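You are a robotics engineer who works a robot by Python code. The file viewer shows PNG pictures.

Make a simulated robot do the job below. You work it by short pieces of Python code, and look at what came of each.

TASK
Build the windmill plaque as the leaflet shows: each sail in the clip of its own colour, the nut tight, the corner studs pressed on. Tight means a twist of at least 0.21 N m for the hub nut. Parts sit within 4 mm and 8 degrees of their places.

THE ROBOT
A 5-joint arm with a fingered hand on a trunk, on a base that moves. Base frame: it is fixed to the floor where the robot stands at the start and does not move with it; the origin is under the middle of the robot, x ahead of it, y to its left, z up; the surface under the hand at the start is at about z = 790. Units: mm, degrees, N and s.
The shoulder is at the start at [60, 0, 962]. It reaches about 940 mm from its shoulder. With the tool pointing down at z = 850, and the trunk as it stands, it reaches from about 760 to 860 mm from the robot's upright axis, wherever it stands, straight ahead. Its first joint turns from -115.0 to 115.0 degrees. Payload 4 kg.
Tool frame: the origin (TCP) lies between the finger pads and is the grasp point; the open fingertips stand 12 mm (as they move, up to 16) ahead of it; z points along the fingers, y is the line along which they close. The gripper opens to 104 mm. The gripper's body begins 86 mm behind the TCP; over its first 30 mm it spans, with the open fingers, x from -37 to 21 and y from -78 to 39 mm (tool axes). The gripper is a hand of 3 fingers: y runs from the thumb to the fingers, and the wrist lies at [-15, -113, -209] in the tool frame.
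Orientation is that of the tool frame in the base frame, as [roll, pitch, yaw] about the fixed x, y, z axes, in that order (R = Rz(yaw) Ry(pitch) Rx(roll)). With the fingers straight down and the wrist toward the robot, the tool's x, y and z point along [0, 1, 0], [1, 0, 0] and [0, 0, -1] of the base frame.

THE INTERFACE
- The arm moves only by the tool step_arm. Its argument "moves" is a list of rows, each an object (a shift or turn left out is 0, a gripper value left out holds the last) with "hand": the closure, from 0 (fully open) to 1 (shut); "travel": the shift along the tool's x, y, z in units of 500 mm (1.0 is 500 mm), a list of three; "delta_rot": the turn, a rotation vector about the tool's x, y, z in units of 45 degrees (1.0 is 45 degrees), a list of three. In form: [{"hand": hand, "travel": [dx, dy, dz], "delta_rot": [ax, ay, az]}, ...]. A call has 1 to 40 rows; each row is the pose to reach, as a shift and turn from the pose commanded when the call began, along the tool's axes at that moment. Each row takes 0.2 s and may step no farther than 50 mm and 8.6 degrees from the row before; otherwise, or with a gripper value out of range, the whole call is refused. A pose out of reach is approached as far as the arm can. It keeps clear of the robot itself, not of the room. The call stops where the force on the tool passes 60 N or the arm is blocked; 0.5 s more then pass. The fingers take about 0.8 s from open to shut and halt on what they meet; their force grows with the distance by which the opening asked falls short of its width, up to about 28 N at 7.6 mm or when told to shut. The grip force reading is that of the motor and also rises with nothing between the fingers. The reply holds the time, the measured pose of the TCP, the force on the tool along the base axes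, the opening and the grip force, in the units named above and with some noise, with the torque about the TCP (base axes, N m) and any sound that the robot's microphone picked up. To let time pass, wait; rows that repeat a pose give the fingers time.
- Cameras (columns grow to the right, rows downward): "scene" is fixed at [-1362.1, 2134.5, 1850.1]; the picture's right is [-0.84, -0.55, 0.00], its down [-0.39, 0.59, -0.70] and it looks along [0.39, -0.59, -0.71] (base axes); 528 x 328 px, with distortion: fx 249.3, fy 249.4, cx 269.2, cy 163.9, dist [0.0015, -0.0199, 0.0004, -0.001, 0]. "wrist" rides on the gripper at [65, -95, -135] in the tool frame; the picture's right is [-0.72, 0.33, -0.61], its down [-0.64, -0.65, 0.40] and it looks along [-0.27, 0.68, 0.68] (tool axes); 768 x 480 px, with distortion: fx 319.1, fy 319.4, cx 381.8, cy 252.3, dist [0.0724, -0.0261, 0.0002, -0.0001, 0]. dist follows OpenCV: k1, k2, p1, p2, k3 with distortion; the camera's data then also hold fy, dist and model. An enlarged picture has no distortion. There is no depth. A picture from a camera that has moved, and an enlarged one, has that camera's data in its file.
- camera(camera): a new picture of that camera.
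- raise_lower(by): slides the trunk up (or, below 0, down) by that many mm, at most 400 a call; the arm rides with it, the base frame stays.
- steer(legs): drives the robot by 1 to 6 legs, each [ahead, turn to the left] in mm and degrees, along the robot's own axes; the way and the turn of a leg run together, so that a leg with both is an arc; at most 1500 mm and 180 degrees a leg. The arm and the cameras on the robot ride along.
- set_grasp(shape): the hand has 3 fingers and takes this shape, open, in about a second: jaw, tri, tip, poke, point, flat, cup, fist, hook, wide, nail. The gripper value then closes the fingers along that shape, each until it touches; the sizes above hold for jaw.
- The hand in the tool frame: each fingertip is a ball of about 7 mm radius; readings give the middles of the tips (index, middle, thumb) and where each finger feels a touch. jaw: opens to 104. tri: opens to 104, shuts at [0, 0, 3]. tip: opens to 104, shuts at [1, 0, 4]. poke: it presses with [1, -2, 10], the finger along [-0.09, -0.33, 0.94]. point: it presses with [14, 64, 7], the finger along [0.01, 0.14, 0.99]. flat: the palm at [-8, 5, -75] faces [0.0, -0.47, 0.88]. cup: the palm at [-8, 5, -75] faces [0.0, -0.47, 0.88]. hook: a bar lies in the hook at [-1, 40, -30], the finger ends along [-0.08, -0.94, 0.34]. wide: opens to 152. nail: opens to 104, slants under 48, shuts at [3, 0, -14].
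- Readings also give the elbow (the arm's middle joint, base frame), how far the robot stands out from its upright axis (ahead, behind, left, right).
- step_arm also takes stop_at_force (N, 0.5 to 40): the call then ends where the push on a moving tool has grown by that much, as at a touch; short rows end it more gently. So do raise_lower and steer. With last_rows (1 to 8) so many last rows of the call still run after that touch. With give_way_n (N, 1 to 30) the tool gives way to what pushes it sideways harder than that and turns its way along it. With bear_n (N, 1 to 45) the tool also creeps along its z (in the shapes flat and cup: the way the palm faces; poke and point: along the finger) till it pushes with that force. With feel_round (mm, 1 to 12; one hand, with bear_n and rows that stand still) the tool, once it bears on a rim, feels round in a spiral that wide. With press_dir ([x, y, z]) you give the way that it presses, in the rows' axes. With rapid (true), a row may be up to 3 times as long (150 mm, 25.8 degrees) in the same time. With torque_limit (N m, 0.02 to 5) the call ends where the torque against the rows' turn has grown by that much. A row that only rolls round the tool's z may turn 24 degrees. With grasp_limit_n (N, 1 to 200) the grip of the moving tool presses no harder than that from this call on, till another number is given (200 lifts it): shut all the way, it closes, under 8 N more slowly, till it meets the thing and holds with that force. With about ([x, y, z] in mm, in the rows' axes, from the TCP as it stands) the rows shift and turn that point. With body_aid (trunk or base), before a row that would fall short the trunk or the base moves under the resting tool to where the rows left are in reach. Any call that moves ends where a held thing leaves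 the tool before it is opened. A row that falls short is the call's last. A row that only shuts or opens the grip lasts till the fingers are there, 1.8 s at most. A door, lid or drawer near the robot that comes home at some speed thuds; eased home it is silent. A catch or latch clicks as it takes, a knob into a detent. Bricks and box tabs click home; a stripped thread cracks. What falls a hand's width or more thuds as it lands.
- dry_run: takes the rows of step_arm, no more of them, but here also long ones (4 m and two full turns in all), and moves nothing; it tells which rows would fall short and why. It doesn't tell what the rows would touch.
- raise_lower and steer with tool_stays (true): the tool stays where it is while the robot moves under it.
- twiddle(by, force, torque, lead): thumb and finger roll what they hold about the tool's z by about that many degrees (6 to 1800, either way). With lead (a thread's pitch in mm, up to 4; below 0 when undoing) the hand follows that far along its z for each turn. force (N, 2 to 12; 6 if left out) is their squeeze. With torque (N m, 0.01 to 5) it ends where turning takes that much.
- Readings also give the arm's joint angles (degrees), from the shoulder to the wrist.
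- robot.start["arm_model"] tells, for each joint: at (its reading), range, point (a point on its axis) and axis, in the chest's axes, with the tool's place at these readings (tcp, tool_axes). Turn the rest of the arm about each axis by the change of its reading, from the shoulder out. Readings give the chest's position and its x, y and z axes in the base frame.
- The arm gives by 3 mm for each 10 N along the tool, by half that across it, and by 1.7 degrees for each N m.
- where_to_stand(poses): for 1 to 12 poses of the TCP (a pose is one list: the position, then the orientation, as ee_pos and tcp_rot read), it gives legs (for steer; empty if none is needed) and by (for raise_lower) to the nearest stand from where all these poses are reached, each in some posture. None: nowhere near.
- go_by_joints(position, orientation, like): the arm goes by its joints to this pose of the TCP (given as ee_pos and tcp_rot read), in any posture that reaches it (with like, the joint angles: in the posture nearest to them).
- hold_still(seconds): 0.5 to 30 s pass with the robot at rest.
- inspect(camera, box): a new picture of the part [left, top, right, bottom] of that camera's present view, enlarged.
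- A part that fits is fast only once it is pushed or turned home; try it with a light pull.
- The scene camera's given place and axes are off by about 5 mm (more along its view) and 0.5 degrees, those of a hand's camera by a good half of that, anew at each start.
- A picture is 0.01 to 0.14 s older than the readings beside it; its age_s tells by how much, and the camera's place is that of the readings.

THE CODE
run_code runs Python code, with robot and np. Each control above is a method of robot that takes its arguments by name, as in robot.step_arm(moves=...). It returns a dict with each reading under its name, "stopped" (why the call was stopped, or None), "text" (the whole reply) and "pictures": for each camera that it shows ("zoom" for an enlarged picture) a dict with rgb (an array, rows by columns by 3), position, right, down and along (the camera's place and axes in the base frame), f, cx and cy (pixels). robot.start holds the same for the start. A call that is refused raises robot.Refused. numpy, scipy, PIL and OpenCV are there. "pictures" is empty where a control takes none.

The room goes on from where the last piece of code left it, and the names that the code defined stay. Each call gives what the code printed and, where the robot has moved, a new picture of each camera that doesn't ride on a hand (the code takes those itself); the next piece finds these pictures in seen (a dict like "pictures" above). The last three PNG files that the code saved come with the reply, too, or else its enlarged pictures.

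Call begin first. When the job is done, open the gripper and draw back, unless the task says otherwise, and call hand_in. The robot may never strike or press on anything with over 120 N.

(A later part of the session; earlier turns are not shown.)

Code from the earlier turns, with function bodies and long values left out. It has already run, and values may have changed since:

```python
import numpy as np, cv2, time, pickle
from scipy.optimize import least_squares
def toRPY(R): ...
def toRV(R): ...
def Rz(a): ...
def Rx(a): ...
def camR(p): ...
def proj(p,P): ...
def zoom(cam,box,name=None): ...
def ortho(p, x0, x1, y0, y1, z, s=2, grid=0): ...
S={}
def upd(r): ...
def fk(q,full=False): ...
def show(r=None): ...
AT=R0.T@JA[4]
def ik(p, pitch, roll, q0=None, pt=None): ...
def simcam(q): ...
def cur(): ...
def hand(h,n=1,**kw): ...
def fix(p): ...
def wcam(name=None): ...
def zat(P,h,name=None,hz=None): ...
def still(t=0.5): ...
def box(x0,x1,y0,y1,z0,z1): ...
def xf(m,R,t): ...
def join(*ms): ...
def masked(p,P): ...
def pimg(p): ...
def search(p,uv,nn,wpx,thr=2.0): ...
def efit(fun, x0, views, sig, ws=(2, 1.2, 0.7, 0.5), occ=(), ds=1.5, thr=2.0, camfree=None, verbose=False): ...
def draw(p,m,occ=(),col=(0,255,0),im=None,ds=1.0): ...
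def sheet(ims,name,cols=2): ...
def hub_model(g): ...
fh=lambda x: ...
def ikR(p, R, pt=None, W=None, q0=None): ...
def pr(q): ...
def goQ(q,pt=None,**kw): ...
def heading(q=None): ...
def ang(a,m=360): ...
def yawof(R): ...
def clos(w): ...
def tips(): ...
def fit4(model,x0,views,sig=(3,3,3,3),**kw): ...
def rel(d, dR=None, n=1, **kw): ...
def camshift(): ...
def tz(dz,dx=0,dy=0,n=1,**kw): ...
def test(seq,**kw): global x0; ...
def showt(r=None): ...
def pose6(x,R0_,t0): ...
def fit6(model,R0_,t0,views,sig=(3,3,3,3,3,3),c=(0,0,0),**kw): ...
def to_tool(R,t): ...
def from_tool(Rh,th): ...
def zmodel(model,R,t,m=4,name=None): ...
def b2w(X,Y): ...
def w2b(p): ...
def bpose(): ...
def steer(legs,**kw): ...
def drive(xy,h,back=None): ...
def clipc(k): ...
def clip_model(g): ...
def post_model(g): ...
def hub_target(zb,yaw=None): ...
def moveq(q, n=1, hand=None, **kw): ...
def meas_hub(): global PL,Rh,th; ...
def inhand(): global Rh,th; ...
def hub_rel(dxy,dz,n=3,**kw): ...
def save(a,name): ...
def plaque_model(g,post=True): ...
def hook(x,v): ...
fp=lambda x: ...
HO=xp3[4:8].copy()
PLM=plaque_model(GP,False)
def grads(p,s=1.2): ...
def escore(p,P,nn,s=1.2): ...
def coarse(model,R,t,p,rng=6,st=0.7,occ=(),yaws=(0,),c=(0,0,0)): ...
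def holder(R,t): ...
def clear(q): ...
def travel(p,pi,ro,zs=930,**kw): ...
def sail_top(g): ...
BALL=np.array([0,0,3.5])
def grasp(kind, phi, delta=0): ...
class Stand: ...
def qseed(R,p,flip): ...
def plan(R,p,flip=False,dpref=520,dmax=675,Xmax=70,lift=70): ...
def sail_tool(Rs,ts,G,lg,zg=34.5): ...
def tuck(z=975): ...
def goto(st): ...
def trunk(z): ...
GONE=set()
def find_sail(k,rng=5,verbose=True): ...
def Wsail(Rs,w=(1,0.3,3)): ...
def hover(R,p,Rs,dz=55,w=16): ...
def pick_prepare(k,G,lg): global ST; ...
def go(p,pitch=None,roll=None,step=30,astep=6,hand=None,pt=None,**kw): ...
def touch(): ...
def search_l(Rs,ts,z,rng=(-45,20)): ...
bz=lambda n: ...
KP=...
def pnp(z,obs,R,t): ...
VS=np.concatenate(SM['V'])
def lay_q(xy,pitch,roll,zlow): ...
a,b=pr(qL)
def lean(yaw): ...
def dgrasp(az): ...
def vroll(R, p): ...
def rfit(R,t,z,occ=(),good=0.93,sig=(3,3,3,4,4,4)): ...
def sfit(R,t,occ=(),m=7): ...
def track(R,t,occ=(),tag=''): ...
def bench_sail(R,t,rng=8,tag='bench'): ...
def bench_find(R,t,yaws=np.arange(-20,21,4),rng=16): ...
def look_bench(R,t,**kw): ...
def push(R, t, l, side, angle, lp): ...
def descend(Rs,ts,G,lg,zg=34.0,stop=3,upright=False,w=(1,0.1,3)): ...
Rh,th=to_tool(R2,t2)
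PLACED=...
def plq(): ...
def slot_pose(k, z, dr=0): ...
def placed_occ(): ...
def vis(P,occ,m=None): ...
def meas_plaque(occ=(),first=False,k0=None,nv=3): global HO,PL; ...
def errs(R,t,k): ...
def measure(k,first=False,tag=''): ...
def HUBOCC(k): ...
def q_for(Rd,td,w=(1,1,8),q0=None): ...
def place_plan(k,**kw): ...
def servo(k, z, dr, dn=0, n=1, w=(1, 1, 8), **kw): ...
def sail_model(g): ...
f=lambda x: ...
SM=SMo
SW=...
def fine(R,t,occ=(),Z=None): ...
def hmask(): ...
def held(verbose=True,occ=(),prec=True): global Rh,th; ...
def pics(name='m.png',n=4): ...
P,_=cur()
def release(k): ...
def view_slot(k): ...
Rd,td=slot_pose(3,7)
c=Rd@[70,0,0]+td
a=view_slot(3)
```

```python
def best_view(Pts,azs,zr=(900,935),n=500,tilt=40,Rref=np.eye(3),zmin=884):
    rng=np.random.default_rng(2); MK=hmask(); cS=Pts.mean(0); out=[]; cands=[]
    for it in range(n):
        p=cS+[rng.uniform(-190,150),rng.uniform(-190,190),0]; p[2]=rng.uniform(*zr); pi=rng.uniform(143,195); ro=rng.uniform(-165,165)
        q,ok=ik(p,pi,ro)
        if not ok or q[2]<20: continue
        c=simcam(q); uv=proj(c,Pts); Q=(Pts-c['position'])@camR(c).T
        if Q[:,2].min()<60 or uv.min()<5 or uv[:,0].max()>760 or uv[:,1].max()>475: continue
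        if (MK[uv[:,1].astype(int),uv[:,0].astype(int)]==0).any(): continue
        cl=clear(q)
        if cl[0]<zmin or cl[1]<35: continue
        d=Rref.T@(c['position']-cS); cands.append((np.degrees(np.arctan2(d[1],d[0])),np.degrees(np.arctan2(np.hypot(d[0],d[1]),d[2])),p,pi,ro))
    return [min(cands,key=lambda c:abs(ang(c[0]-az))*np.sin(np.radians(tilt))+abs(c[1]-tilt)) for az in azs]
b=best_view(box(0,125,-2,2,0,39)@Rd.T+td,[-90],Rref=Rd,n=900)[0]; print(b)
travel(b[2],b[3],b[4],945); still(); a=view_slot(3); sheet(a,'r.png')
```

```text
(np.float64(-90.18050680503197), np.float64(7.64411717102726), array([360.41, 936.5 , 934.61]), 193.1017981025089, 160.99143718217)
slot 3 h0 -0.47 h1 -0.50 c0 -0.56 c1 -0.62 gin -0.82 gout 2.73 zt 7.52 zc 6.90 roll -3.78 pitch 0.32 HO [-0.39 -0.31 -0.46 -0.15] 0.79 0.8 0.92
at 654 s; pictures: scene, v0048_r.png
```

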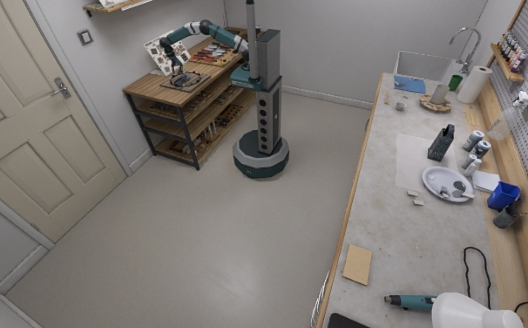

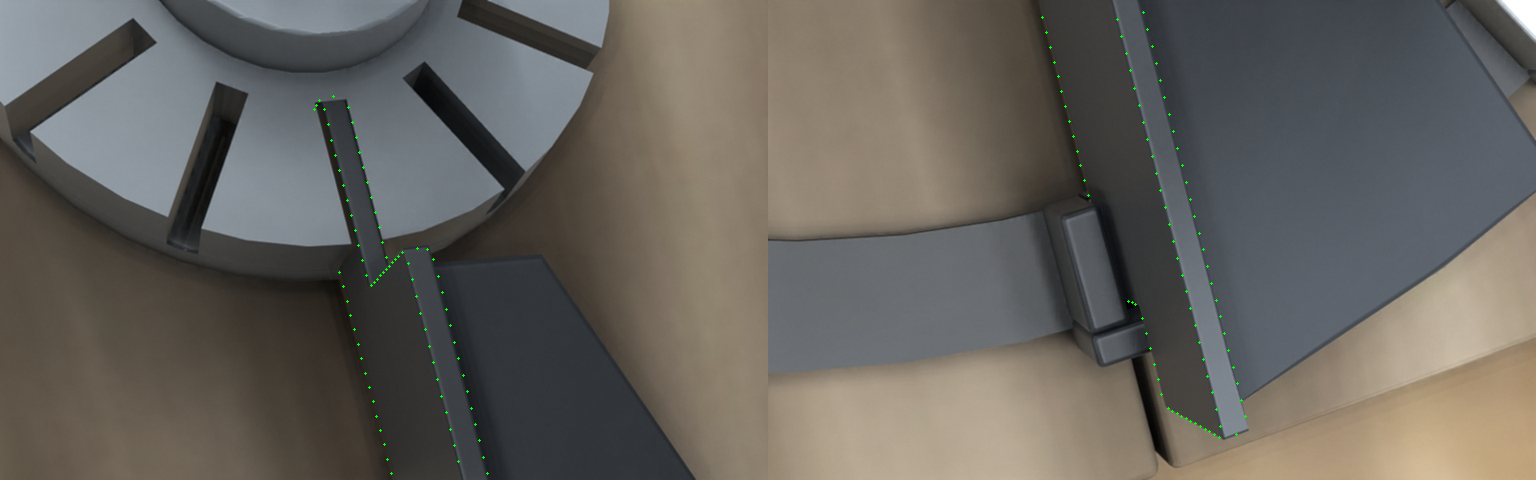

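```python
lib16 = r'''
def descend(Rs,ts,G,lg,zg=34.0,stop=3,upright=False,w=(1,0.1,3),dn=0):
    Ru=Rz(yawof(Rs)) if upright else Rs
    R=Ru@G; pb=Rs@[lg,dn,zg]+ts
    q,ok,err=ikR(pb+[0,0,14],R,pt=BALL,W=Wsail(Ru,w)); assert ok
    goQ(q,pt=BALL)
    q,ok,err=ikR(pb,R,pt=BALL,W=Wsail(Ru,w)); assert ok
    r=moveq(q,6,stop_at_force=stop)
    print('down: tips',((tips()-ts)@Rs).round(1).tolist(),Ru.T@err,bool(r['stopped']),r['contact_force'],touch()); return r
NOMT=np.array([[5.5,6.3,3.3],[-10.6,6.3,3.2],[0,-5.6,2.6]])
def tipsail(): return (NOMT-th)@Rh
def pinch(R,t,occ=()):
    global Rh,th
    hand(clos(9),2); hand(1,2,grasp_limit_n=6); hand(1,2,grasp_limit_n=14); hand(1,1,grasp_limit_n=200)
    R,t,im=track(R,t,occ,tag='pinched'); print(touch()); Rh,th=to_tool(R,t); return im
def ginfo():
    a=Rh.T@AT; print('   tips(nom) in sail',tipsail().round(1).tolist(),'theta-psi',round(-np.degrees(np.arctan2(a[1],a[0])),1),touch())
'''
open('lib16.py','w').write(lib16); exec(lib16)
go(cur()[0]+[0,0,30],150,20,step=45,astep=8)
a=fix(zoom('wrist',[0,0,768,480])); save(ortho(a,150,850,850,1300,790,s=1,grid=50),'e.png')
G=grasp('T',22,12); lg=70
Rs,ts,i,im=pick_prepare('N4',G,lg); show(); print(S['r']['fingertips'])
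sheet([wcam(),im],'p.png')
```

```text
Stand(b=[ 67. 572.] h=0.0 z=1110) -54.31235870125586 [54.31 63.61 63.79 20.75 43.97]
base [-93.6  564.9   10.12] bench frame [  7.91 572.55]
  in [ 68.57 572.51]
err [-0.    0.07 -0.  ]
N4 [509.71  85.15 796.16] [-2.26 -0.11 11.33] 0.94 0.059 231
t 673.1 pos [577.4, 94.5, 888.3] rot [-167.2, -21.5, 6.5] F [0.6, 0.0, -0.5] T [0.02, -0.01, 0.01] w 14.0 gf 0.1 q [54.4, 58.6, 64.1, 25.5, 43.8] base [-34.9, 575.3, 10.3] chestz 1110.8 STOP: None
    mean force: [0.04, 0.27, 0.01]
[[5.8, 14.9, 3.9], [-10.7, 15.3, 4.0], [0.2, -16.0, 3.2]]
at 673 s; pictures: scene, v0049_e.png, v0050_p.png
```

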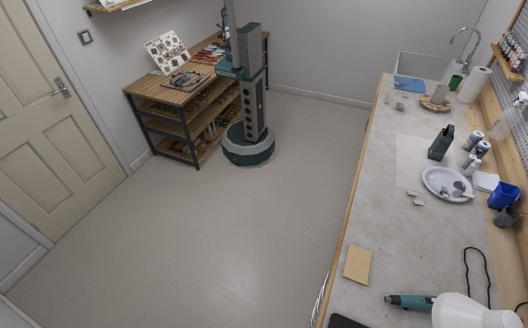

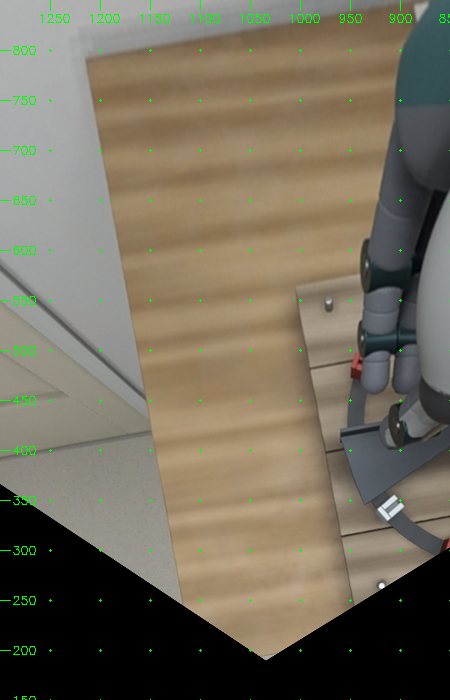

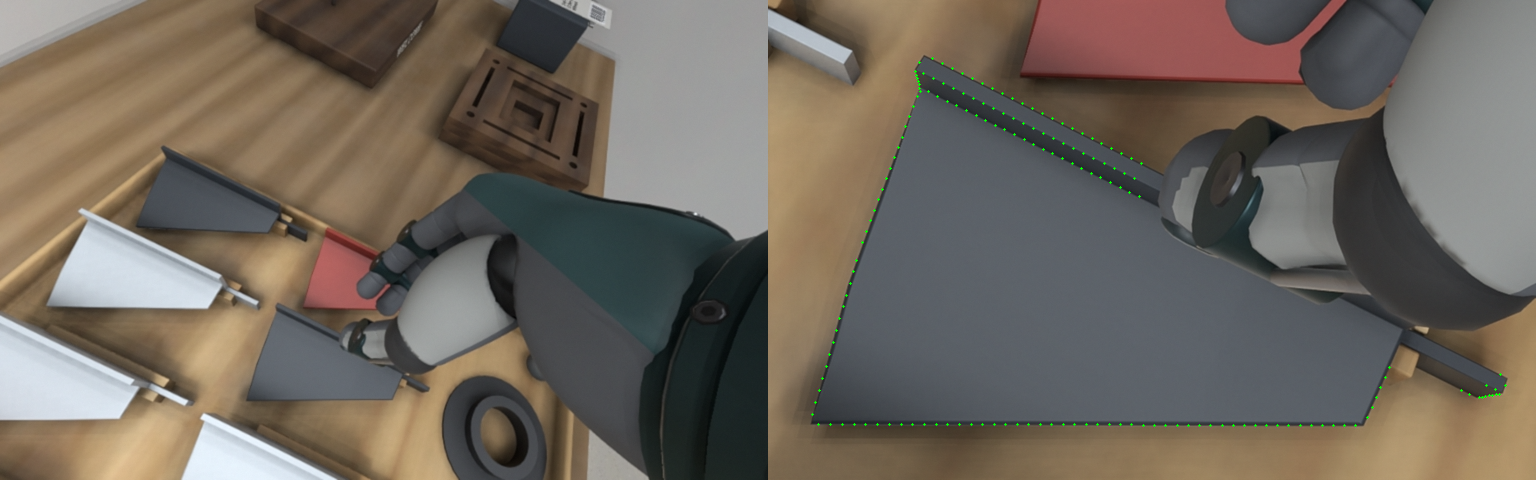

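```python
src=open('lib10.py').read().replace("side=(Y>1400 or np.hypot(max(375-X,0),Y-1050)>360 and Y>1050)","side=(Y>1420 or np.hypot(max(375-X,0),Y-1055)>365 and Y>1055)").replace("max(0,X-20)*1.5+(40 if X>20 else 0)","max(0,X-20)*3+(100 if X>20 else 0)").replace("1400","1420")
open('lib10.py','w').write(src); exec(src)
descend(Rs,ts,G,lg,32.0,upright=True,w=(1,0.3,3)); R2,t2,im=track(Rs,ts,tag='down')
im=pinch(R2,t2); ginfo()
P,R=cur(); r=go(P+[0,0,9],step=2,stop_at_force=6); print(r['stopped']); held(); ginfo()
save(im,'p.png')
```

```text
down: tips [[75.1, -16.8, 29.4], [59.9, -15.6, 23.2], [69.7, 13.5, 35.5]] [ 0.   -0.02  0.  ] False [-0.1, -0.2, 0.0] []
down moved [0.27 0.02 0.39] rpy [-2.81 -0.49 11.45] in 0.99 tips [[74.9, -16.9, 28.8], [59.6, -15.7, 22.7], [69.5, 13.4, 35.3]] w 14.0 0.1
pinched moved [-0.56 -0.24 -0.23] rpy [ 1.   -0.48 11.53] in 0.99 tips [[77.5, -5.3, 33.8], [57.6, -6.1, 24.3], [68.9, 5.7, 32.6]] w 0.0 27.6
['touch: [[7.9, -0.1, 2.7], [-16.5, 2.1, 7.0], [-1.0, -3.2, 2.2]]']
   tips(nom) in sail [[74.9, -7.7, 32.1], [59.9, -6.5, 26.4], [69.6, 4.3, 33.0]] theta-psi 57.3 ['touch: [[7.9, -0.1, 2.7], [-16.5, 2.1, 7.0], [-1.0, -3.2, 2.2]]']
None
held: shift [-0.05  0.38 -0.65] turn [ 3.36 -1.16 -0.03] rpy [ 4.27 -1.64 11.53] in 0.98 w 0.0 28.3 F [1.3, -2.3, -0.5]
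   tips(nom) in sail [[75.3, -7.3, 33.0], [60.1, -6.5, 27.5], [69.9, 4.7, 33.3]] theta-psi 61.3 ['touch: [[6.2, 0.7, 2.4], [-13.3, 3.0, 8.7], [-0.2, -2.0, 2.0]]']
at 680 s; pictures: scene, v0051_p.png
```

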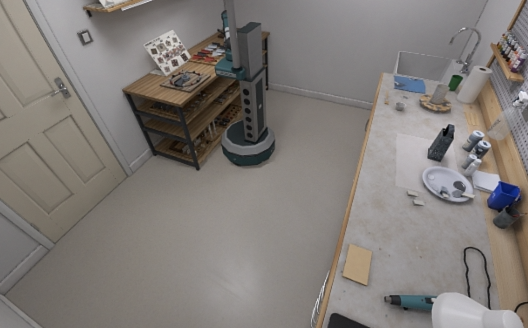

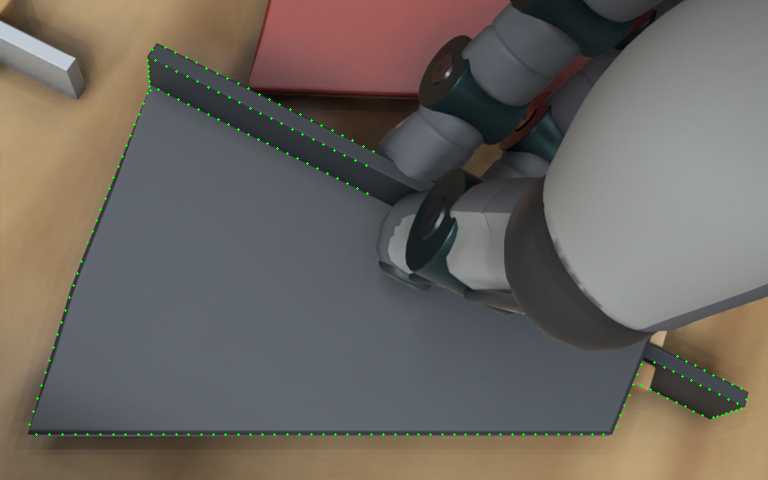

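```python
P,R=cur(); r=go(P+[0,0,12],step=2.5,stop_at_force=8); print(r['stopped']); held(); ginfo()
for k in range(3): still(2); R2,t2,z=held()
ginfo(); print(S['r']['fingertips'])
save(draw(z,xf(SM,R2,t2),ds=2),'p.png')
```

```text
None
held: shift [-0.59 -0.04 -1.12] turn [ 1.38  1.07 -0.19] rpy [ 5.66 -0.61 11.37] in 0.98 w 0.0 27.7 F [-0.5, 0.6, -0.2]
   tips(nom) in sail [[75.6, -6.9, 34.5], [60.6, -6.2, 28.7], [70.2, 5.1, 34.4]] theta-psi 60.8 ['touch: [[5.0, 0.9, 3.2], [-12.2, 2.0, 7.5], [-1.8, -2.8, 2.7]]']
held: shift [-0.08  0.37  0.87] turn [ 0.25 -0.47  0.64] rpy [ 5.9  -1.15 11.95] in 0.96 w 0.0 27.5 F [-0.1, 0.0, -1.3]
held: shift [ 0.22 -0.06 -0.08] turn [ 1.07  0.72 -0.66] rpy [ 6.99 -0.36 11.37] in 0.96 w 0.0 27.6 F [0.0, 0.5, 0.1]
held: shift [ 4.25  1.71 -0.42] turn [ 4.78 -2.91 -4.84] rpy [11.89 -2.44  6.12] in 0.99 w 0.0 28.0 F [-1.2, 0.2, 0.3]
   tips(nom) in sail [[72.5, -6.8, 34.6], [57.3, -8.0, 29.6], [66.2, 4.6, 33.6]] theta-psi 62.4 ['touch: [[6.9, 1.1, 3.3], [-3.4, 1.2, 8.9], [1.9, -2.9, 3.5]]']
[[7.2, 4.3, 3.3], [-7.4, 3.7, 2.6], [4.0, -5.1, 1.8]]
at 688 s; pictures: scene, v0052_p.png
```

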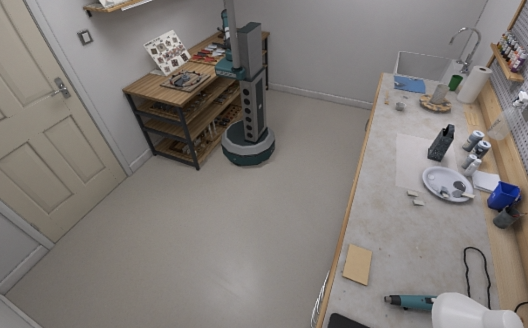

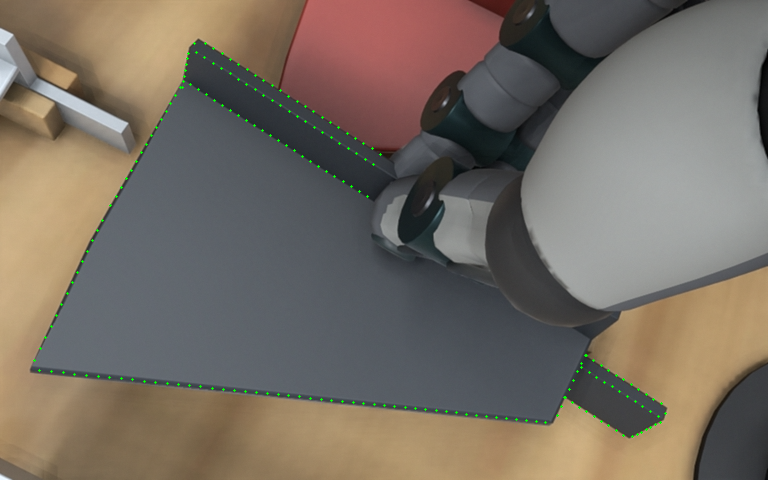

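```python
for k in range(4): still(2); R2,t2,z=held(); print(S['r']['fingertips'])
ginfo()
sts=place_plan(0); print(sts,[(s.psi,s.q) for s in sts if s])
```

```text
held: shift [-0.59  0.01  0.13] turn [-1.79  1.32 -7.91] rpy [10.24  0.38 -1.38] in 0.97 w 0.0 29.0 F [-0.6, -0.2, 0.6]
[[6.1, 4.3, 2.7], [-11.7, 2.5, 2.5], [4.0, -5.1, 1.8]]
held: shift [-1.03 -0.57 -0.6 ] turn [-0.73 -0.66  2.07] rpy [ 9.5  -0.62  0.54] in 0.98 w 0.0 28.1 F [0.5, 0.4, -0.5]
[[4.5, 4.3, 3.7], [-12.2, 3.8, 3.2], [2.4, -4.6, 2.5]]
held: shift [-0.6  -0.35  0.54] turn [-0.36 -2.88  8.01] rpy [ 8.79 -4.75  8.  ] in 0.94 w 0.0 27.8 F [0.3, -0.2, -0.8]
[[4.5, 4.3, 3.7], [-11.0, 4.3, 3.8], [-0.1, -4.9, 1.9]]
held: shift [ 0.   -0.   -0.01] turn [-0.01  0.   -0.  ] rpy [ 8.78 -4.74  8.  ] in 0.94 w 0.0 28.2 F [0.0, 0.0, 0.1]
[[4.5, 4.3, 3.7], [-11.0, 4.3, 3.8], [-0.1, -4.9, 1.9]]
   tips(nom) in sail [[75.1, -7.2, 33.8], [59.6, -7.6, 29.3], [69.1, 4.5, 33.6]] theta-psi 65.1 ['touch: [[5.2, 0.2, 2.7], [-10.4, 1.2, 4.6], [-0.8, -3.7, 2.4]]']
[Stand(b=[ 288. 1413.] h=-64.6 z=1110), None] [(np.float64(-64.58706934596795), array([-0.01, 55.38, 76.34, 11.21, 28.6 ]))]
at 696 s; pictures: scene, 1034_zoom.png, 1035_zoom.png, 1036_zoom.png
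```

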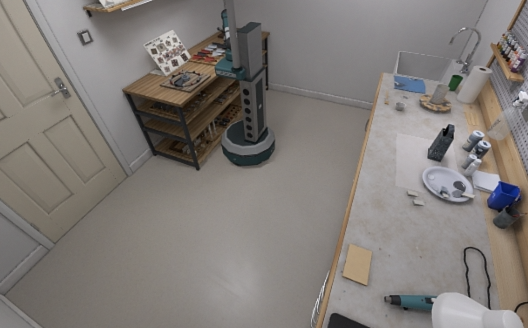

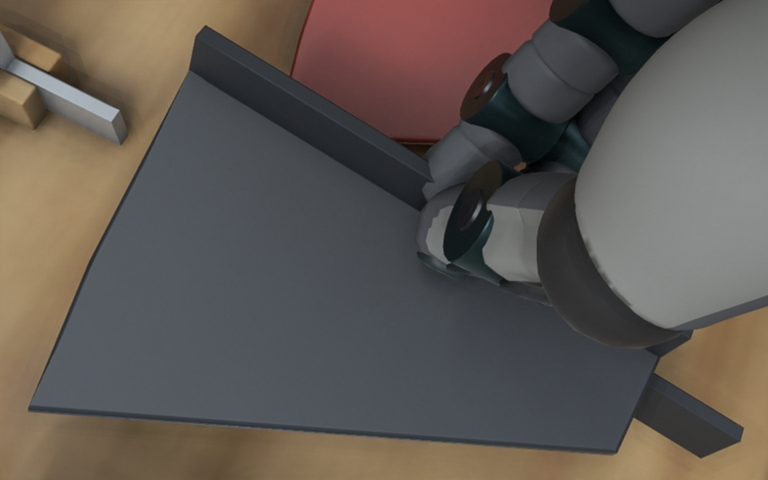

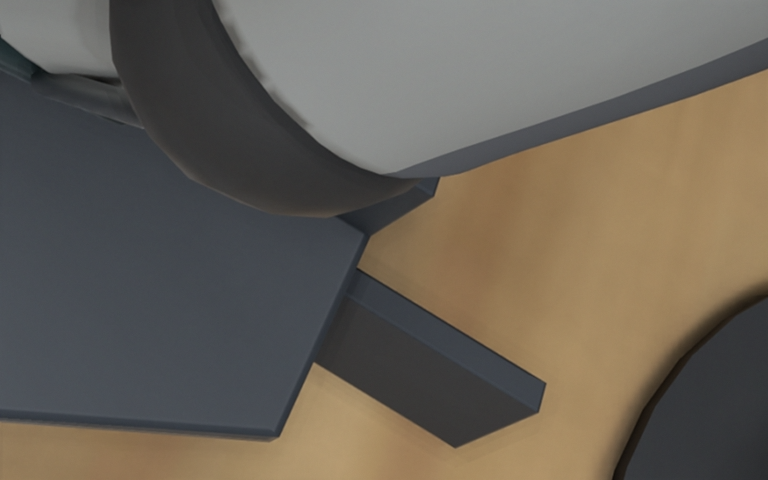

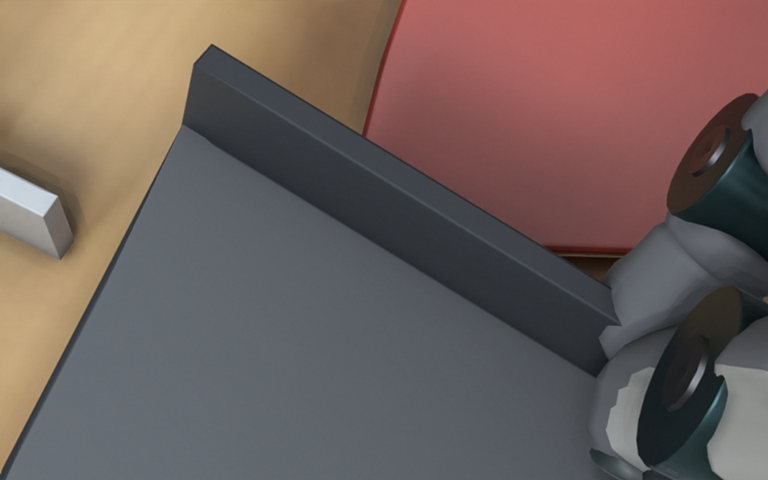

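```python
def lay_q(xy,pitch,roll,zlow,q0=None):
    def f(q):
        P,R=fk(q); Rs=R@Rh; ts=R@th+P; e=toRPY(Rs); c=Rs@[65,15,0]+ts
        return np.r_[(c[:2]-xy),(VS@Rs.T+ts)[:,2].min()-zlow,e[0]-roll,e[1]-pitch]
    s=least_squares(f,S['q'] if q0 is None else q0); return s.x,s.fun
go(cur()[0]+[0,0,45])
qL,e=lay_q(b2w(570,470),0,-4,798); print(qL,e,clear(qL)); PL_,RL=fk(qL); a,b=pr(qL)
go([PL_[0],PL_[1],cur()[0][2]],a,b); held(); qL,e=lay_q(b2w(570,470),0,-4,798); goQ(qL); held(); ginfo()
hand(0.997,2); held(); print(S['r']['fingertips'])
for k in range(7): still(2); R2,t2,z=held(prec=False); print(S['r']['fingertips'])
ginfo(); save(draw(z,xf(SM,R2,t2),ds=2),'p.png')
```

```text
[ 16.67  34.81 133.57 -29.12  26.  ] [ 0.  0. -0. -0. -0.] (np.float64(815.2118395897344), np.float64(157.027346224944))
held: shift [-8.59 -0.21  0.58] turn [-0.13  2.27 -7.03] rpy [-4.34  1.58 53.32] in 0.11 w 0.0 27.8 F [-0.1, 0.8, 0.1]
held: shift [-0.43 -0.14  0.09] turn [-0.24 -0.15 -0.61] rpy [-4.47 -0.18 51.55] in 0.01 w 0.0 27.6 F [0.2, -0.9, -0.3]
   tips(nom) in sail [[84.4, -4.5, 33.8], [69.3, -6.8, 28.7], [76.9, 6.3, 33.4]] theta-psi 54.8 ['touch: [-, [-8.6, 10.7, 1.4], [-11.6, 12.9, -1.2]]']
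held: shift [-1.11  0.56  0.19] turn [ 4.11 -0.05 -0.23] rpy [-0.26 -0.19 51.32] in 0.01 w 0.0 28.2 F [-0.2, 0.1, 0.5]
[[4.2, -13.7, -6.2], [-5.6, 7.0, 5.8], [-14.2, 13.3, -6.8]]
held: shift [-0.46  0.07  0.14] turn [ 0.85 -0.32 -0.88] rpy [ 0.52 -0.56 50.44] in 0.03 w 0.0 27.8 F [0.5, -0.2, 0.4]
[[4.2, -13.7, -6.2], [-5.6, 7.0, 5.8], [-14.2, 13.3, -6.8]]
held: shift [ 0.54  0.29 -0.34] turn [-0.45  0.02  0.41] rpy [ 0.07 -0.55 50.85] in 0.03 w 0.0 28.0 F [0.6, -0.4, -0.1]
[[4.2, -13.7, -6.2], [-5.6, 7.0, 5.8], [-14.2, 13.3, -6.8]]
held: shift [-0.5   0.47 -0.01] turn [0.4  0.11 0.38] rpy [ 0.47 -0.44 51.23] in 0.03 w 0.0 28.2 F [0.6, -0.4, -0.6]
[[4.2, -13.7, -6.2], [-5.6, 7.0, 5.8], [-14.2, 13.3, -6.8]]
held: shift [-0.05 -1.33 -0.4 ] turn [ 0.09 -0.38 -0.5 ] rpy [ 0.56 -0.82 50.73] in 0.03 w 0.0 28.0 F [0.5, -0.8, -0.2]
[[4.2, -13.7, -6.2], [-5.6, 7.0, 5.8], [-14.2, 13.3, -6.8]]
held: shift [-0.48  0.2   0.21] turn [ 4.   -0.09 -0.28] rpy [ 4.56 -0.89 50.44] in 0.03 w 0.0 27.6 F [0.2, 0.2, 0.9]
[[4.2, -13.7, -6.2], [-5.6, 7.0, 5.8], [-14.2, 13.3, -6.8]]
held: shift [ 5.93 -0.57 -2.71] turn [0.79 0.1  3.15] rpy [ 5.3  -1.06 53.59] in 0.04 w 0.0 28.6 F [-0.5, 0.5, -0.6]
[[4.2, -13.7, -6.2], [-5.6, 7.0, 5.8], [-14.2, 13.3, -6.8]]
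held: shift [-0.83 -0.02  0.52] turn [ 1.1   0.18 -0.06] rpy [ 6.4  -0.87 53.55] in 0.03 w 0.0 27.7 F [0.1, 0.6, 0.0]
[[4.2, -13.7, -6.2], [-5.6, 7.0, 5.8], [-14.2, 13.3, -6.8]]
   tips(nom) in sail [[81.4, -1.8, 36.6], [66.2, -4.6, 32.2], [74.3, 9.0, 34.3]] theta-psi 63.6 ['touch: [-, [-8.0, 11.2, 0.9], [-10.6, 13.3, -1.1]]']
at 716 s; pictures: scene, v0053_p.png
```

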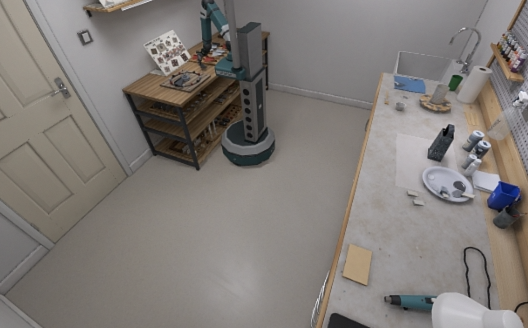

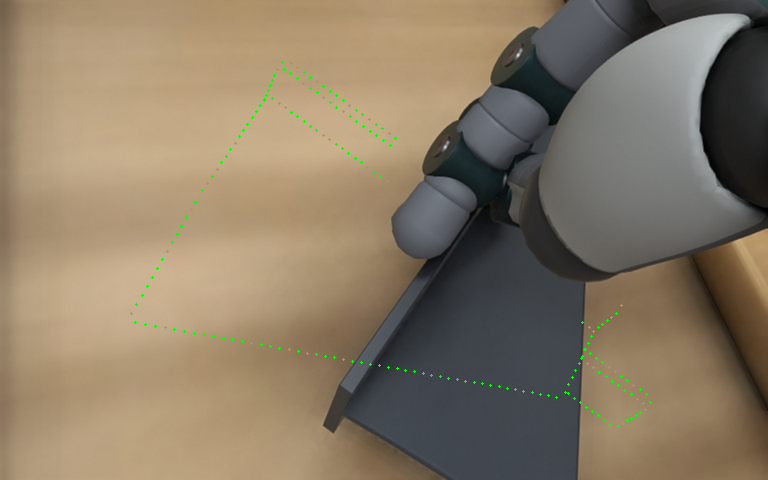

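```python
w=wcam(); z=fix(zoom('wrist',[270,220,560,480])); z['mask']=None
P,R=cur(); sc0=robot.camera(camera='scene')['pictures']['scene']; u=proj(sc0,P); sc=zoom('scene',[u[0]-18,u[1]-14,u[0]+18,u[1]+10])
sheet([w,z,sc],'p.png'); showt()
```

```text
t 716.0 pos [494.0, 565.9, 835.0] rot [179.1, -18.3, 61.9] F [0.1, 0.6, 0.0] T [0.02, -0.03, 0.03] w 0.0 gf 27.7 q [16.2, 35.1, 133.7, -30.4, 28.3] base [-34.9, 575.3, 10.3] chestz 1110.1 STOP: None
    mean force: [0.0, 0.0, -0.06] | touch: [-, [-8.0, 11.2, 0.9], [-10.6, 13.3, -1.1]]
    tips [[4.2, -13.7, -6.2], [-5.6, 7.0, 5.8], [-14.2, 13.3, -6.8]]
at 716 s; pictures: v0054_p.png
```

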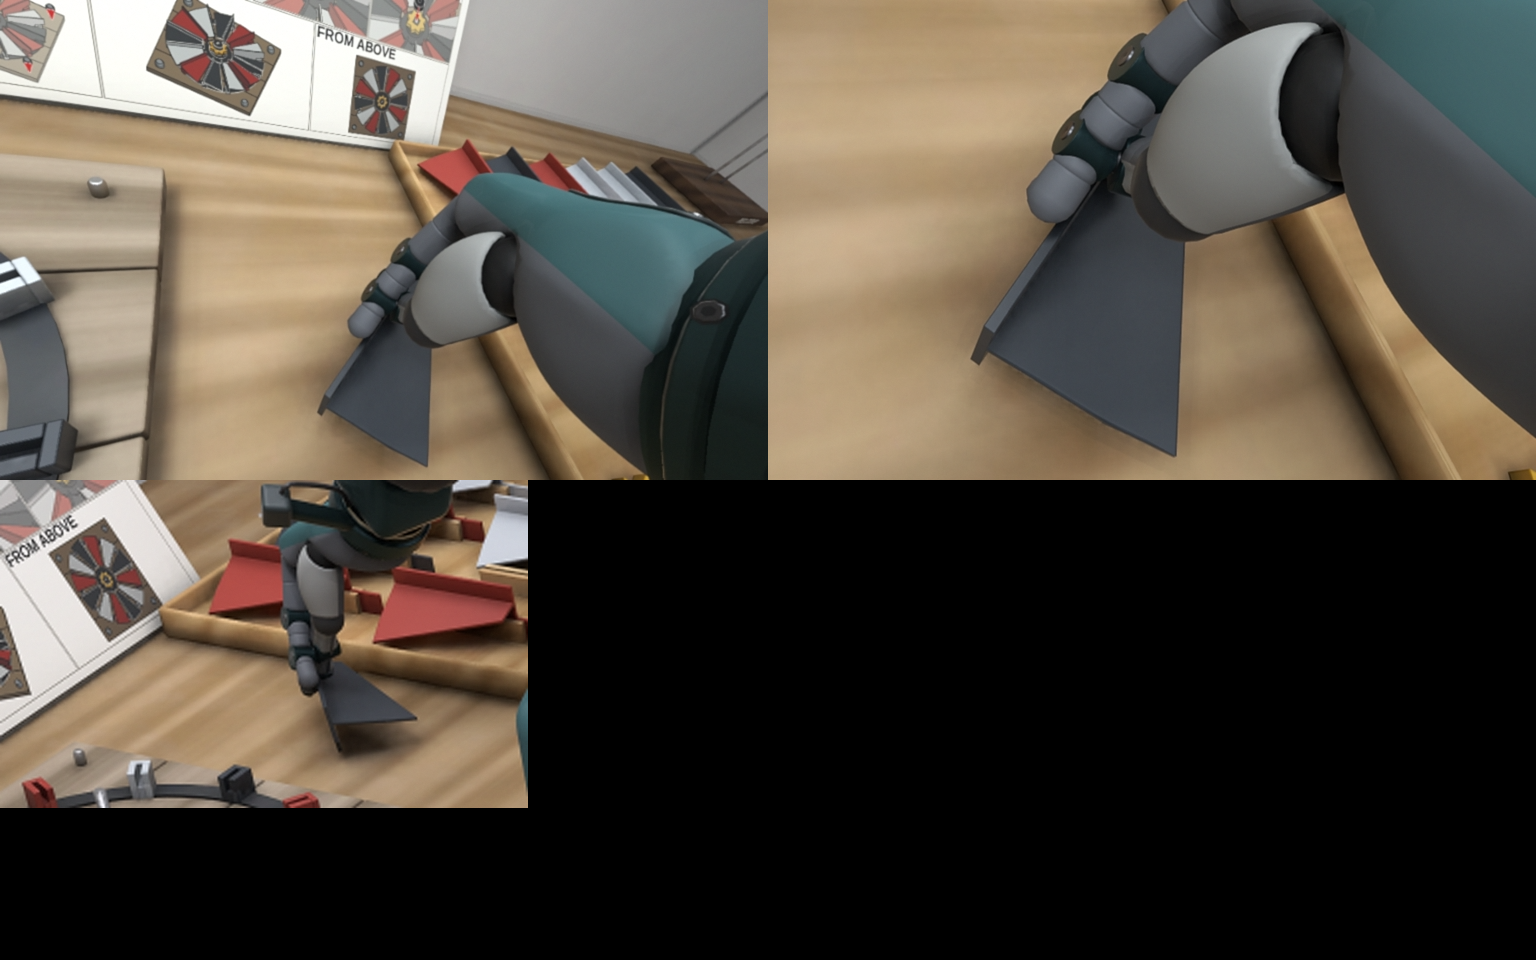

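```python
R0s=Rz(140); t0s=P-R0s@[45,0,34]
R3,t3=pnp(z,{'A':(409,456),'WO':(222,349),'RO':(227,333),'ROr':(217,328),'Or':(204,359)},R0s,t0s)
m=np.full((480,768),255,np.uint8); cv2.fillPoly(m,[np.array([[340,335],[370,270],[470,170],[768,220],[768,480],[600,480],[515,325],[430,352],[400,335],[370,345]])],0); z['mask']=m
R3,t3,i=rfit(R3,t3,z); print(toRPY(R3),t3,w2b(t3),i['in'],i['sd']); print({k:round((R3@np.array(v)+t3)[2],1) for k,v in KP.items()})
print('tips',((tips()-t3)@R3).round(1).tolist())
save(draw(z,xf(SM,R3,t3),ds=2),'p.png')
```

```text
pnp res 1.298624256839389
[  7.17   1.06 141.18] [545.6  508.82 797.33] [627.08 404.16] 0.92 [0.16 0.43 0.92 0.47 0.52 0.23]
{'A': np.float64(812.9), 'B': np.float64(821.3), 'RO': np.float64(833.8), 'WO': np.float64(822.5), 'Tt': np.float64(813.0), 'Tb': np.float64(797.5), 'J': np.float64(812.5), 'RI': np.float64(835.7), 'ROr': np.float64(833.5), 'Ttr': np.float64(812.6), 'Tbr': np.float64(797.1), 'RIr': np.float64(835.3), 'Jr': np.float64(812.1), 'Or': np.float64(807.8), 'Br': np.float64(795.1)}
tips [[89.8, -5.6, 46.2], [68.5, -5.8, 31.6], [60.1, 6.1, 39.4]]
at 716 s; pictures: v0055_p.png
```

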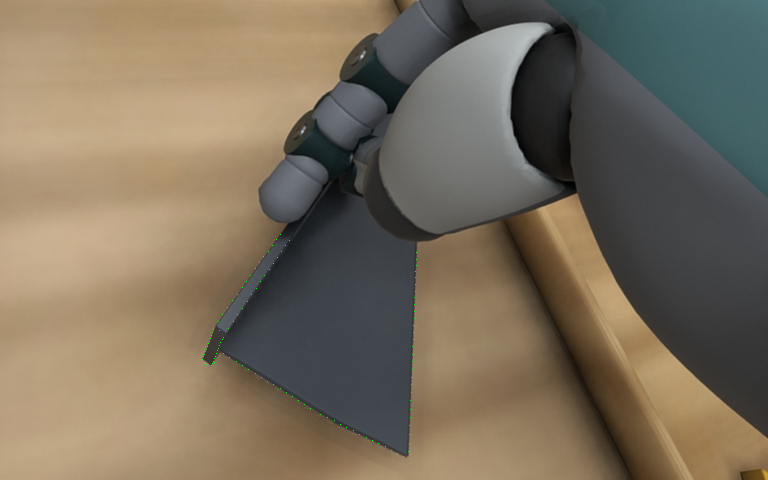

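```python
P,R=cur(); r=go(P-[0,0,6],step=1.3,stop_at_force=1.5); print(r['stopped'])
hand(clos(22),3); showt()
w=wcam(); go(cur()[0]+[0,0,25],step=6); go(cur()[0]+[0,0,40]); still(); showt()
w2=wcam(); sheet([w,w2],'p.png')
```

```text
None
t 719.2 pos [495.7, 565.8, 829.7] rot [179.2, -18.3, 61.8] F [-0.6, 1.9, 5.3] T [0.11, 0.11, -0.03] w 24.2 gf 0.1 q [16.2, 36.1, 133.0, -30.6, 28.4] base [-34.9, 575.3, 10.3] chestz 1110.2 STOP: None
    mean force: [-0.12, 0.04, 1.92] | touch: [-, -, [-2.4, -24.7, 12.3]] | joints allow a turn about the tool's z of: [0.0, 0.0]
    tips [[5.8, 17.7, 4.8], [-11.3, 17.7, 4.3], [3.1, -23.5, 2.6]]
t 722.3 pos [496.9, 564.4, 891.7] rot [179.1, -18.3, 61.8] F [0.3, -0.5, -0.3] T [-0.01, 0.0, 0.0] w 22.0 gf 0.1 q [16.4, 24.7, 134.9, -21.1, 28.3] base [-34.9, 575.3, 10.3] chestz 1110.1 STOP: None
    mean force: [0.31, -0.16, -0.09]
    tips [[5.8, 17.7, 4.8], [-11.3, 17.7, 4.3], [-1.7, -18.4, 2.8]]
at 722 s; pictures: scene, v0056_p.png
```

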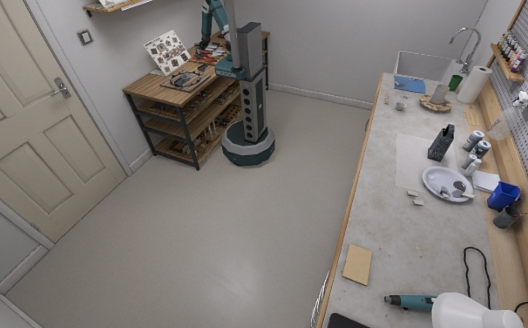

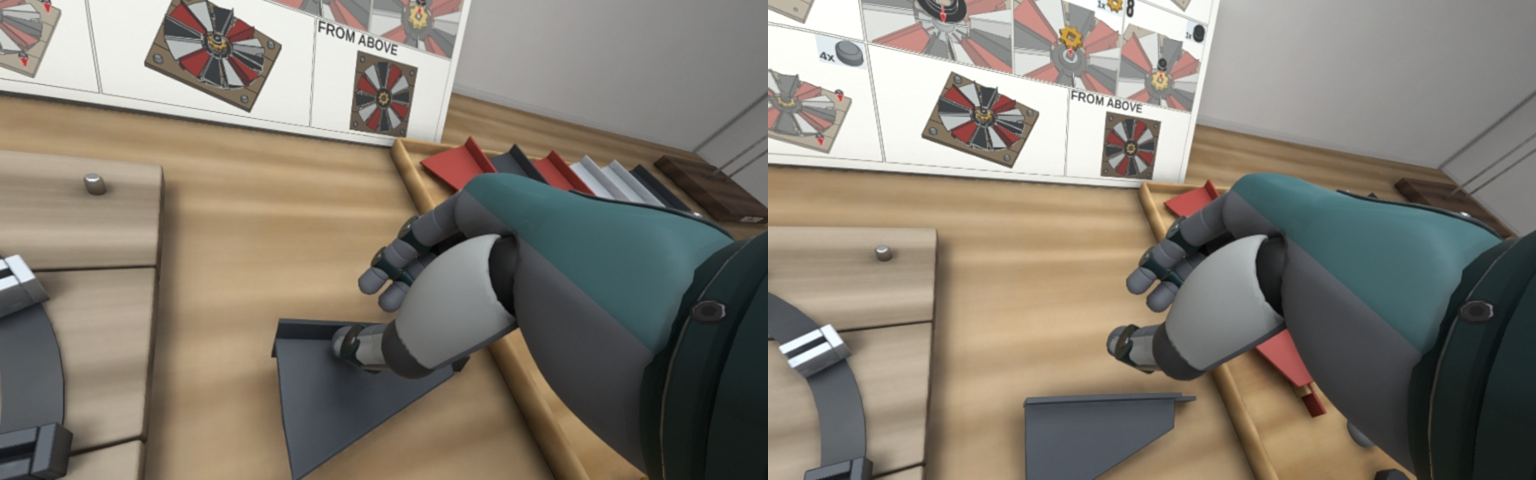

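```python
lib17 = r'''
ZT=790.8
def lean(yaw): return Rz(yaw)@Rx(-8.3)
def bench_global(R,t,dy=40,rng=36):
    R=lean(yawof(R)); t=np.r_[t[:2],ZT]; z=zat(R@[65,15,15]+t,105,hz=20); z['mask']=hmask()
    R,t,s=coarse(SM,R,t,z,rng,st=3,yaws=np.arange(-dy,dy+1,4),c=(65,15,20))
    R,t,s=coarse(SM,R,t,z,4,st=1,yaws=np.arange(-4,4.1,1),c=(65,15,20))
    return bench_sail(R,t,3)
def hover_bench(R,t,G,lg=72,q0=None,dz=45):
    q,ok,err=ikR(R@[lg,0,34]+t+[0,0,dz],R@G,pt=BALL,W=Wsail(R,(1,0.1,3)),q0=q0); assert ok,q
    P=fk(q)[0]; a,b=pr(q); go([P[0],P[1],max(P[2],min(cur()[0][2],P[2]+50))],a,b,step=45,astep=8,hand=clos(16)); go(P,a,b); still()
    return R.T@err
'''
open('lib17.py','w').write(lib17); exec(lib17)
go(cur()[0]+[-25,0,0],150,10); still()
c=np.r_[b2w(550,470),ZT]; Rs=lean(90); Rs,ts,im=bench_global(Rs,c-Rs@[65,15,0])
G=grasp('T',0,0); print(hover_bench(Rs,ts,G)); Rs,ts,im2=track(Rs,ts,tag='hover'); sheet([im,im2],'p.png')
```

```text
bench [471.96 487.75 790.52] [550.87 396.46] [-8.12 -0.01 88.81] 0.99
[ 0.    3.34 -0.  ]
hover moved [-0.11 -0.77 -1.26] rpy [-8.34  0.29 88.64] in 0.94 tips [[77.7, -19.9, 78.4], [61.3, -20.7, 79.3], [72.4, 11.2, 80.3]] w 16.5 0.0
at 727 s; pictures: scene, v0057_p.png
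```

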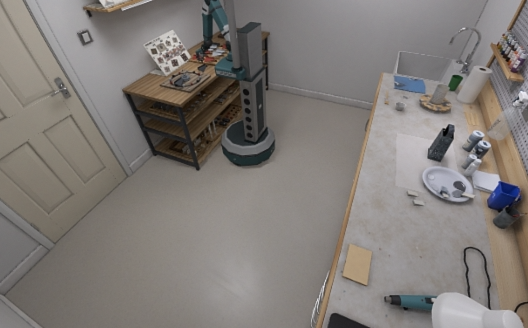

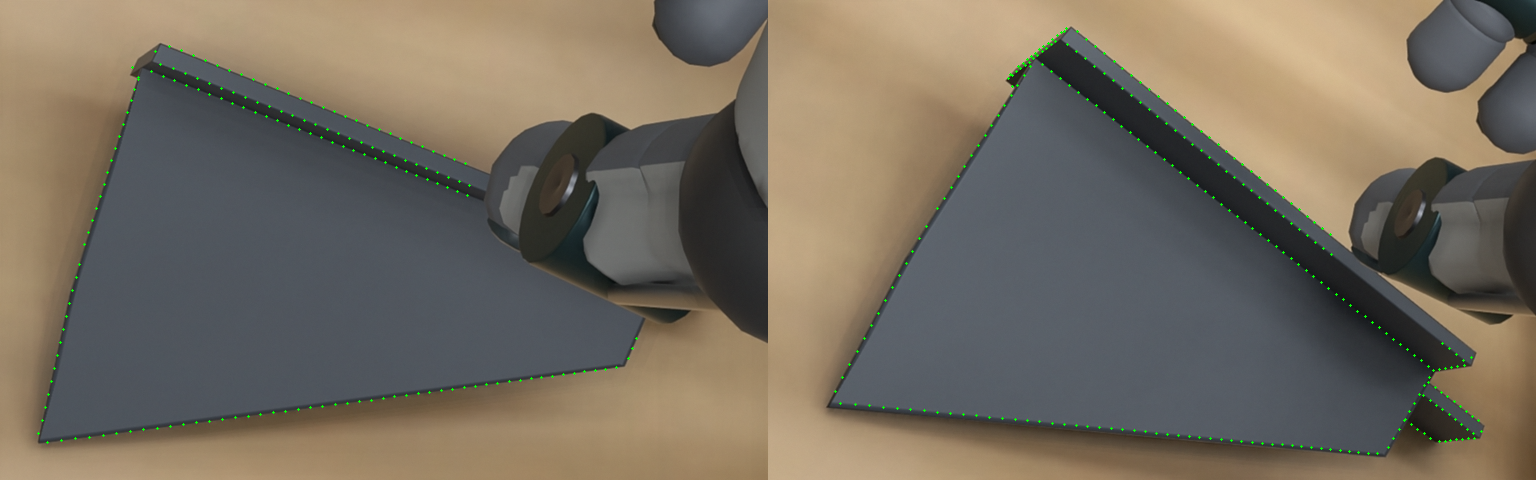

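```python
def shape(sh,w=16):
    upd(robot.set_grasp(shape=sh)); T=np.array(S['r']['fingertips']); assert T[2,1]<-40 and T[0,1]>40,T
    hand(clos(w),2,grasp_limit_n=200)
def watch(n=7,dt=2):
    R0_=Rh.copy()
    for k in range(n):
        still(dt); R2,t2,z=held(False,prec=False); print('  ',toRV(R0_.T@Rh),S['heldq'],S['r']['width'],S['r']['gripper_force'],S['r']['fingertips'])
        if S['heldq']<0.6: break
    return R2,t2,z
shape('tri')
descend(Rs,ts,G,72,33.5); R2,t2,im=track(Rs,ts,tag='down')
hand(clos(9),2); hand(0.997,2); R2,t2,im=track(R2,t2,tag='closed'); Rh,th=to_tool(R2,t2); print(touch())
rel([0,0,6],n=2); held(); R2,t2,z=watch(); ginfo(); save(draw(z,xf(SM,R2,t2),ds=2),'p.png')
```

```text
down: tips [[81.2, -14.6, 30.6], [64.1, -13.2, 32.0], [72.4, 17.4, 32.1]] [ 0.    2.96 -0.  ] False [0.1, 0.0, -0.2] []
down moved [ 0.2   0.61 -0.72] rpy [-8.17 -0.08 88.88] in 0.94 tips [[81.0, -15.2, 31.3], [63.9, -13.8, 32.8], [72.4, 16.8, 32.8]] w 14.8 0.0
closed moved [0.24 0.73 2.29] rpy [-8.57 -0.43 90.15] in 0.94 tips [[82.7, -5.4, 30.4], [64.1, -5.5, 32.4], [72.1, 6.7, 33.6]] w 0.3 28.2
['touch: [[10.9, 0.3, 3.4], [-8.0, 1.0, 3.9], [1.7, -4.2, 5.2]]']
held: shift [-0.64  0.12 -0.26] turn [ 0.26  1.09 -1.04] rpy [-8.38  0.5  88.96] in 0.94 w 0.3 28.2 F [0.3, 0.6, 0.1]
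   [ 0.04 -0.28  0.24] 0.94 0.3 27.8 [[8.4, 4.8, 3.5], [-9.4, 5.1, 4.3], [-0.3, -7.8, 2.0]]
   [0.67 0.12 0.1 ] 0.93 0.3 27.8 [[8.4, 4.8, 3.5], [-11.2, 5.7, 3.5], [-1.8, -6.8, 1.8]]
   [ 0.66 -0.21  1.22] 0.94 0.3 27.6 [[8.6, 4.0, 3.8], [-11.2, 5.7, 3.5], [-1.8, -6.8, 1.8]]
   [-0.73 -1.31  5.9 ] 0.91 0.3 27.9 [[8.5, 3.2, 3.5], [-11.2, 5.7, 3.5], [-1.9, -7.1, 1.8]]
   [-0.92 -1.88  6.81] 0.93 0.3 27.4 [[8.5, 3.2, 3.5], [-7.6, 4.2, 3.6], [-0.7, -7.2, 2.4]]
   [-1.35 -2.61  7.18] 0.94 0.3 28.7 [[11.0, 0.8, 2.8], [-9.7, 5.7, 3.3], [-1.6, -7.3, 3.1]]
   [-1.31 -1.34  4.18] 0.91 0.3 28.3 [[10.1, 3.1, 2.9], [-9.7, 5.7, 3.3], [1.0, -7.4, 1.9]]
   tips(nom) in sail [[77.2, -8.7, 31.5], [61.2, -7.4, 32.8], [72.7, 3.6, 32.9]] theta-psi 100.2 ['touch: [[9.0, -1.0, 2.7], [-10.2, 0.6, 4.2], [0.3, -4.4, 2.6]]']
at 750 s; pictures: scene, v0058_p.png
```

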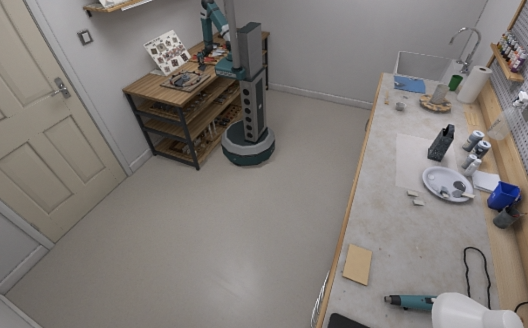

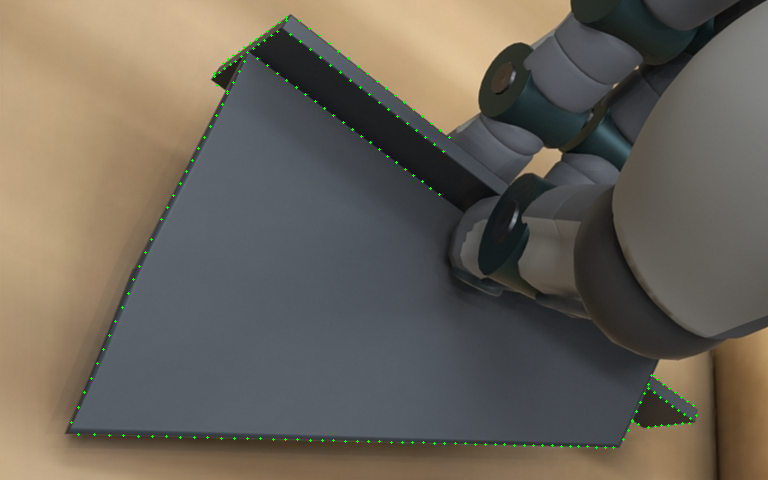

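```python
hand(1,2,grasp_limit_n=8); held(prec=False); print('limit 8'); R2,t2,z=watch(6); ginfo()
hand(clos(1.5),2,grasp_limit_n=200); held(prec=False); print('w1.5'); R2,t2,z=watch(6); ginfo()
save(draw(z,xf(SM,R2,t2),ds=2),'p.png')
```

```text
held: shift [ 0.82  0.9  -0.42] turn [ 0.93  1.37 -4.89] rpy [-8.77  0.41 88.25] in 0.95 w 0.3 9.0 F [0.6, 0.1, -0.2]
limit 8
   [0.53 0.37 0.82] 0.94 0.3 7.7 [[8.0, 5.4, 4.5], [-7.7, 5.4, 4.6], [0.4, -8.9, 3.6]]
   [ 0.26 -0.95  3.98] 0.94 0.3 8.2 [[9.1, 4.9, 4.2], [-8.7, 6.7, 3.9], [0.0, -8.0, 3.0]]
   [ 0.94 -0.27  2.11] 0.95 0.3 8.0 [[8.2, 6.3, 4.0], [-8.7, 6.7, 3.9], [0.0, -8.0, 3.0]]
   [ 0.91 -0.26  2.09] 0.94 0.3 7.7 [[8.2, 6.3, 4.0], [-8.7, 6.7, 3.9], [0.0, -8.0, 3.0]]
   [1.2  0.36 2.49] 0.93 0.3 7.9 [[8.7, 4.4, 4.2], [-8.7, 6.7, 3.9], [-1.6, -7.8, 3.0]]
   [1.41 0.21 2.85] 0.94 0.3 7.6 [[9.9, 5.7, 3.3], [-8.7, 6.7, 3.9], [-1.6, -7.8, 3.0]]
   tips(nom) in sail [[77.2, -8.1, 32.7], [61.1, -7.4, 33.5], [72.3, 4.1, 33.4]] theta-psi 95.7 ['touch: [[9.1, 0.1, 4.6], [-9.4, 1.0, 4.4], [0.0, -2.8, 3.4]]']
held: shift [ 1.37 -0.52 -0.46] turn [ 0.59 -3.22  7.2 ] rpy [-6.75 -1.3  98.58] in 0.94 w 0.3 27.9 F [0.0, 0.2, 0.0]
w1.5
   [  2.71   5.48 -17.29] 0.93 0.3 28.2 [[5.9, 5.8, 4.6], [-8.6, 4.4, 3.8], [1.3, -5.5, 1.9]]
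   [  3.05   5.72 -16.54] 0.93 0.3 27.9 [[7.1, 5.7, 4.0], [-10.1, 3.8, 3.8], [0.8, -5.8, 2.3]]
   [ 2.53  4.42 -5.12] 0.89 0.3 28.2 [[9.9, 3.5, 3.9], [-10.1, 3.8, 3.8], [-1.0, -7.4, 2.0]]
   [ 3.53  6.17 -6.02] 0.93 0.3 28.0 [[8.3, 3.6, 4.0], [-10.3, 5.8, 4.6], [-1.8, -7.2, 1.4]]
   [ 3.29  5.36 -5.4 ] 0.94 0.3 28.0 [[8.3, 3.6, 4.0], [-10.3, 5.8, 4.6], [-1.8, -7.2, 1.4]]
   [ 2.54  4.27 -4.62] 0.95 0.3 27.7 [[11.5, 4.2, 4.1], [-7.8, 5.1, 4.5], [0.3, -7.2, 2.5]]
   tips(nom) in sail [[76.9, -8.4, 33.5], [60.9, -6.9, 33.9], [72.5, 4.0, 33.5]] theta-psi 96.5 ['touch: [[9.9, -0.1, 3.5], [-7.9, 1.1, 4.1], [-0.1, -3.1, 3.6]]']
at 775 s; pictures: scene, v0059_p.png
```

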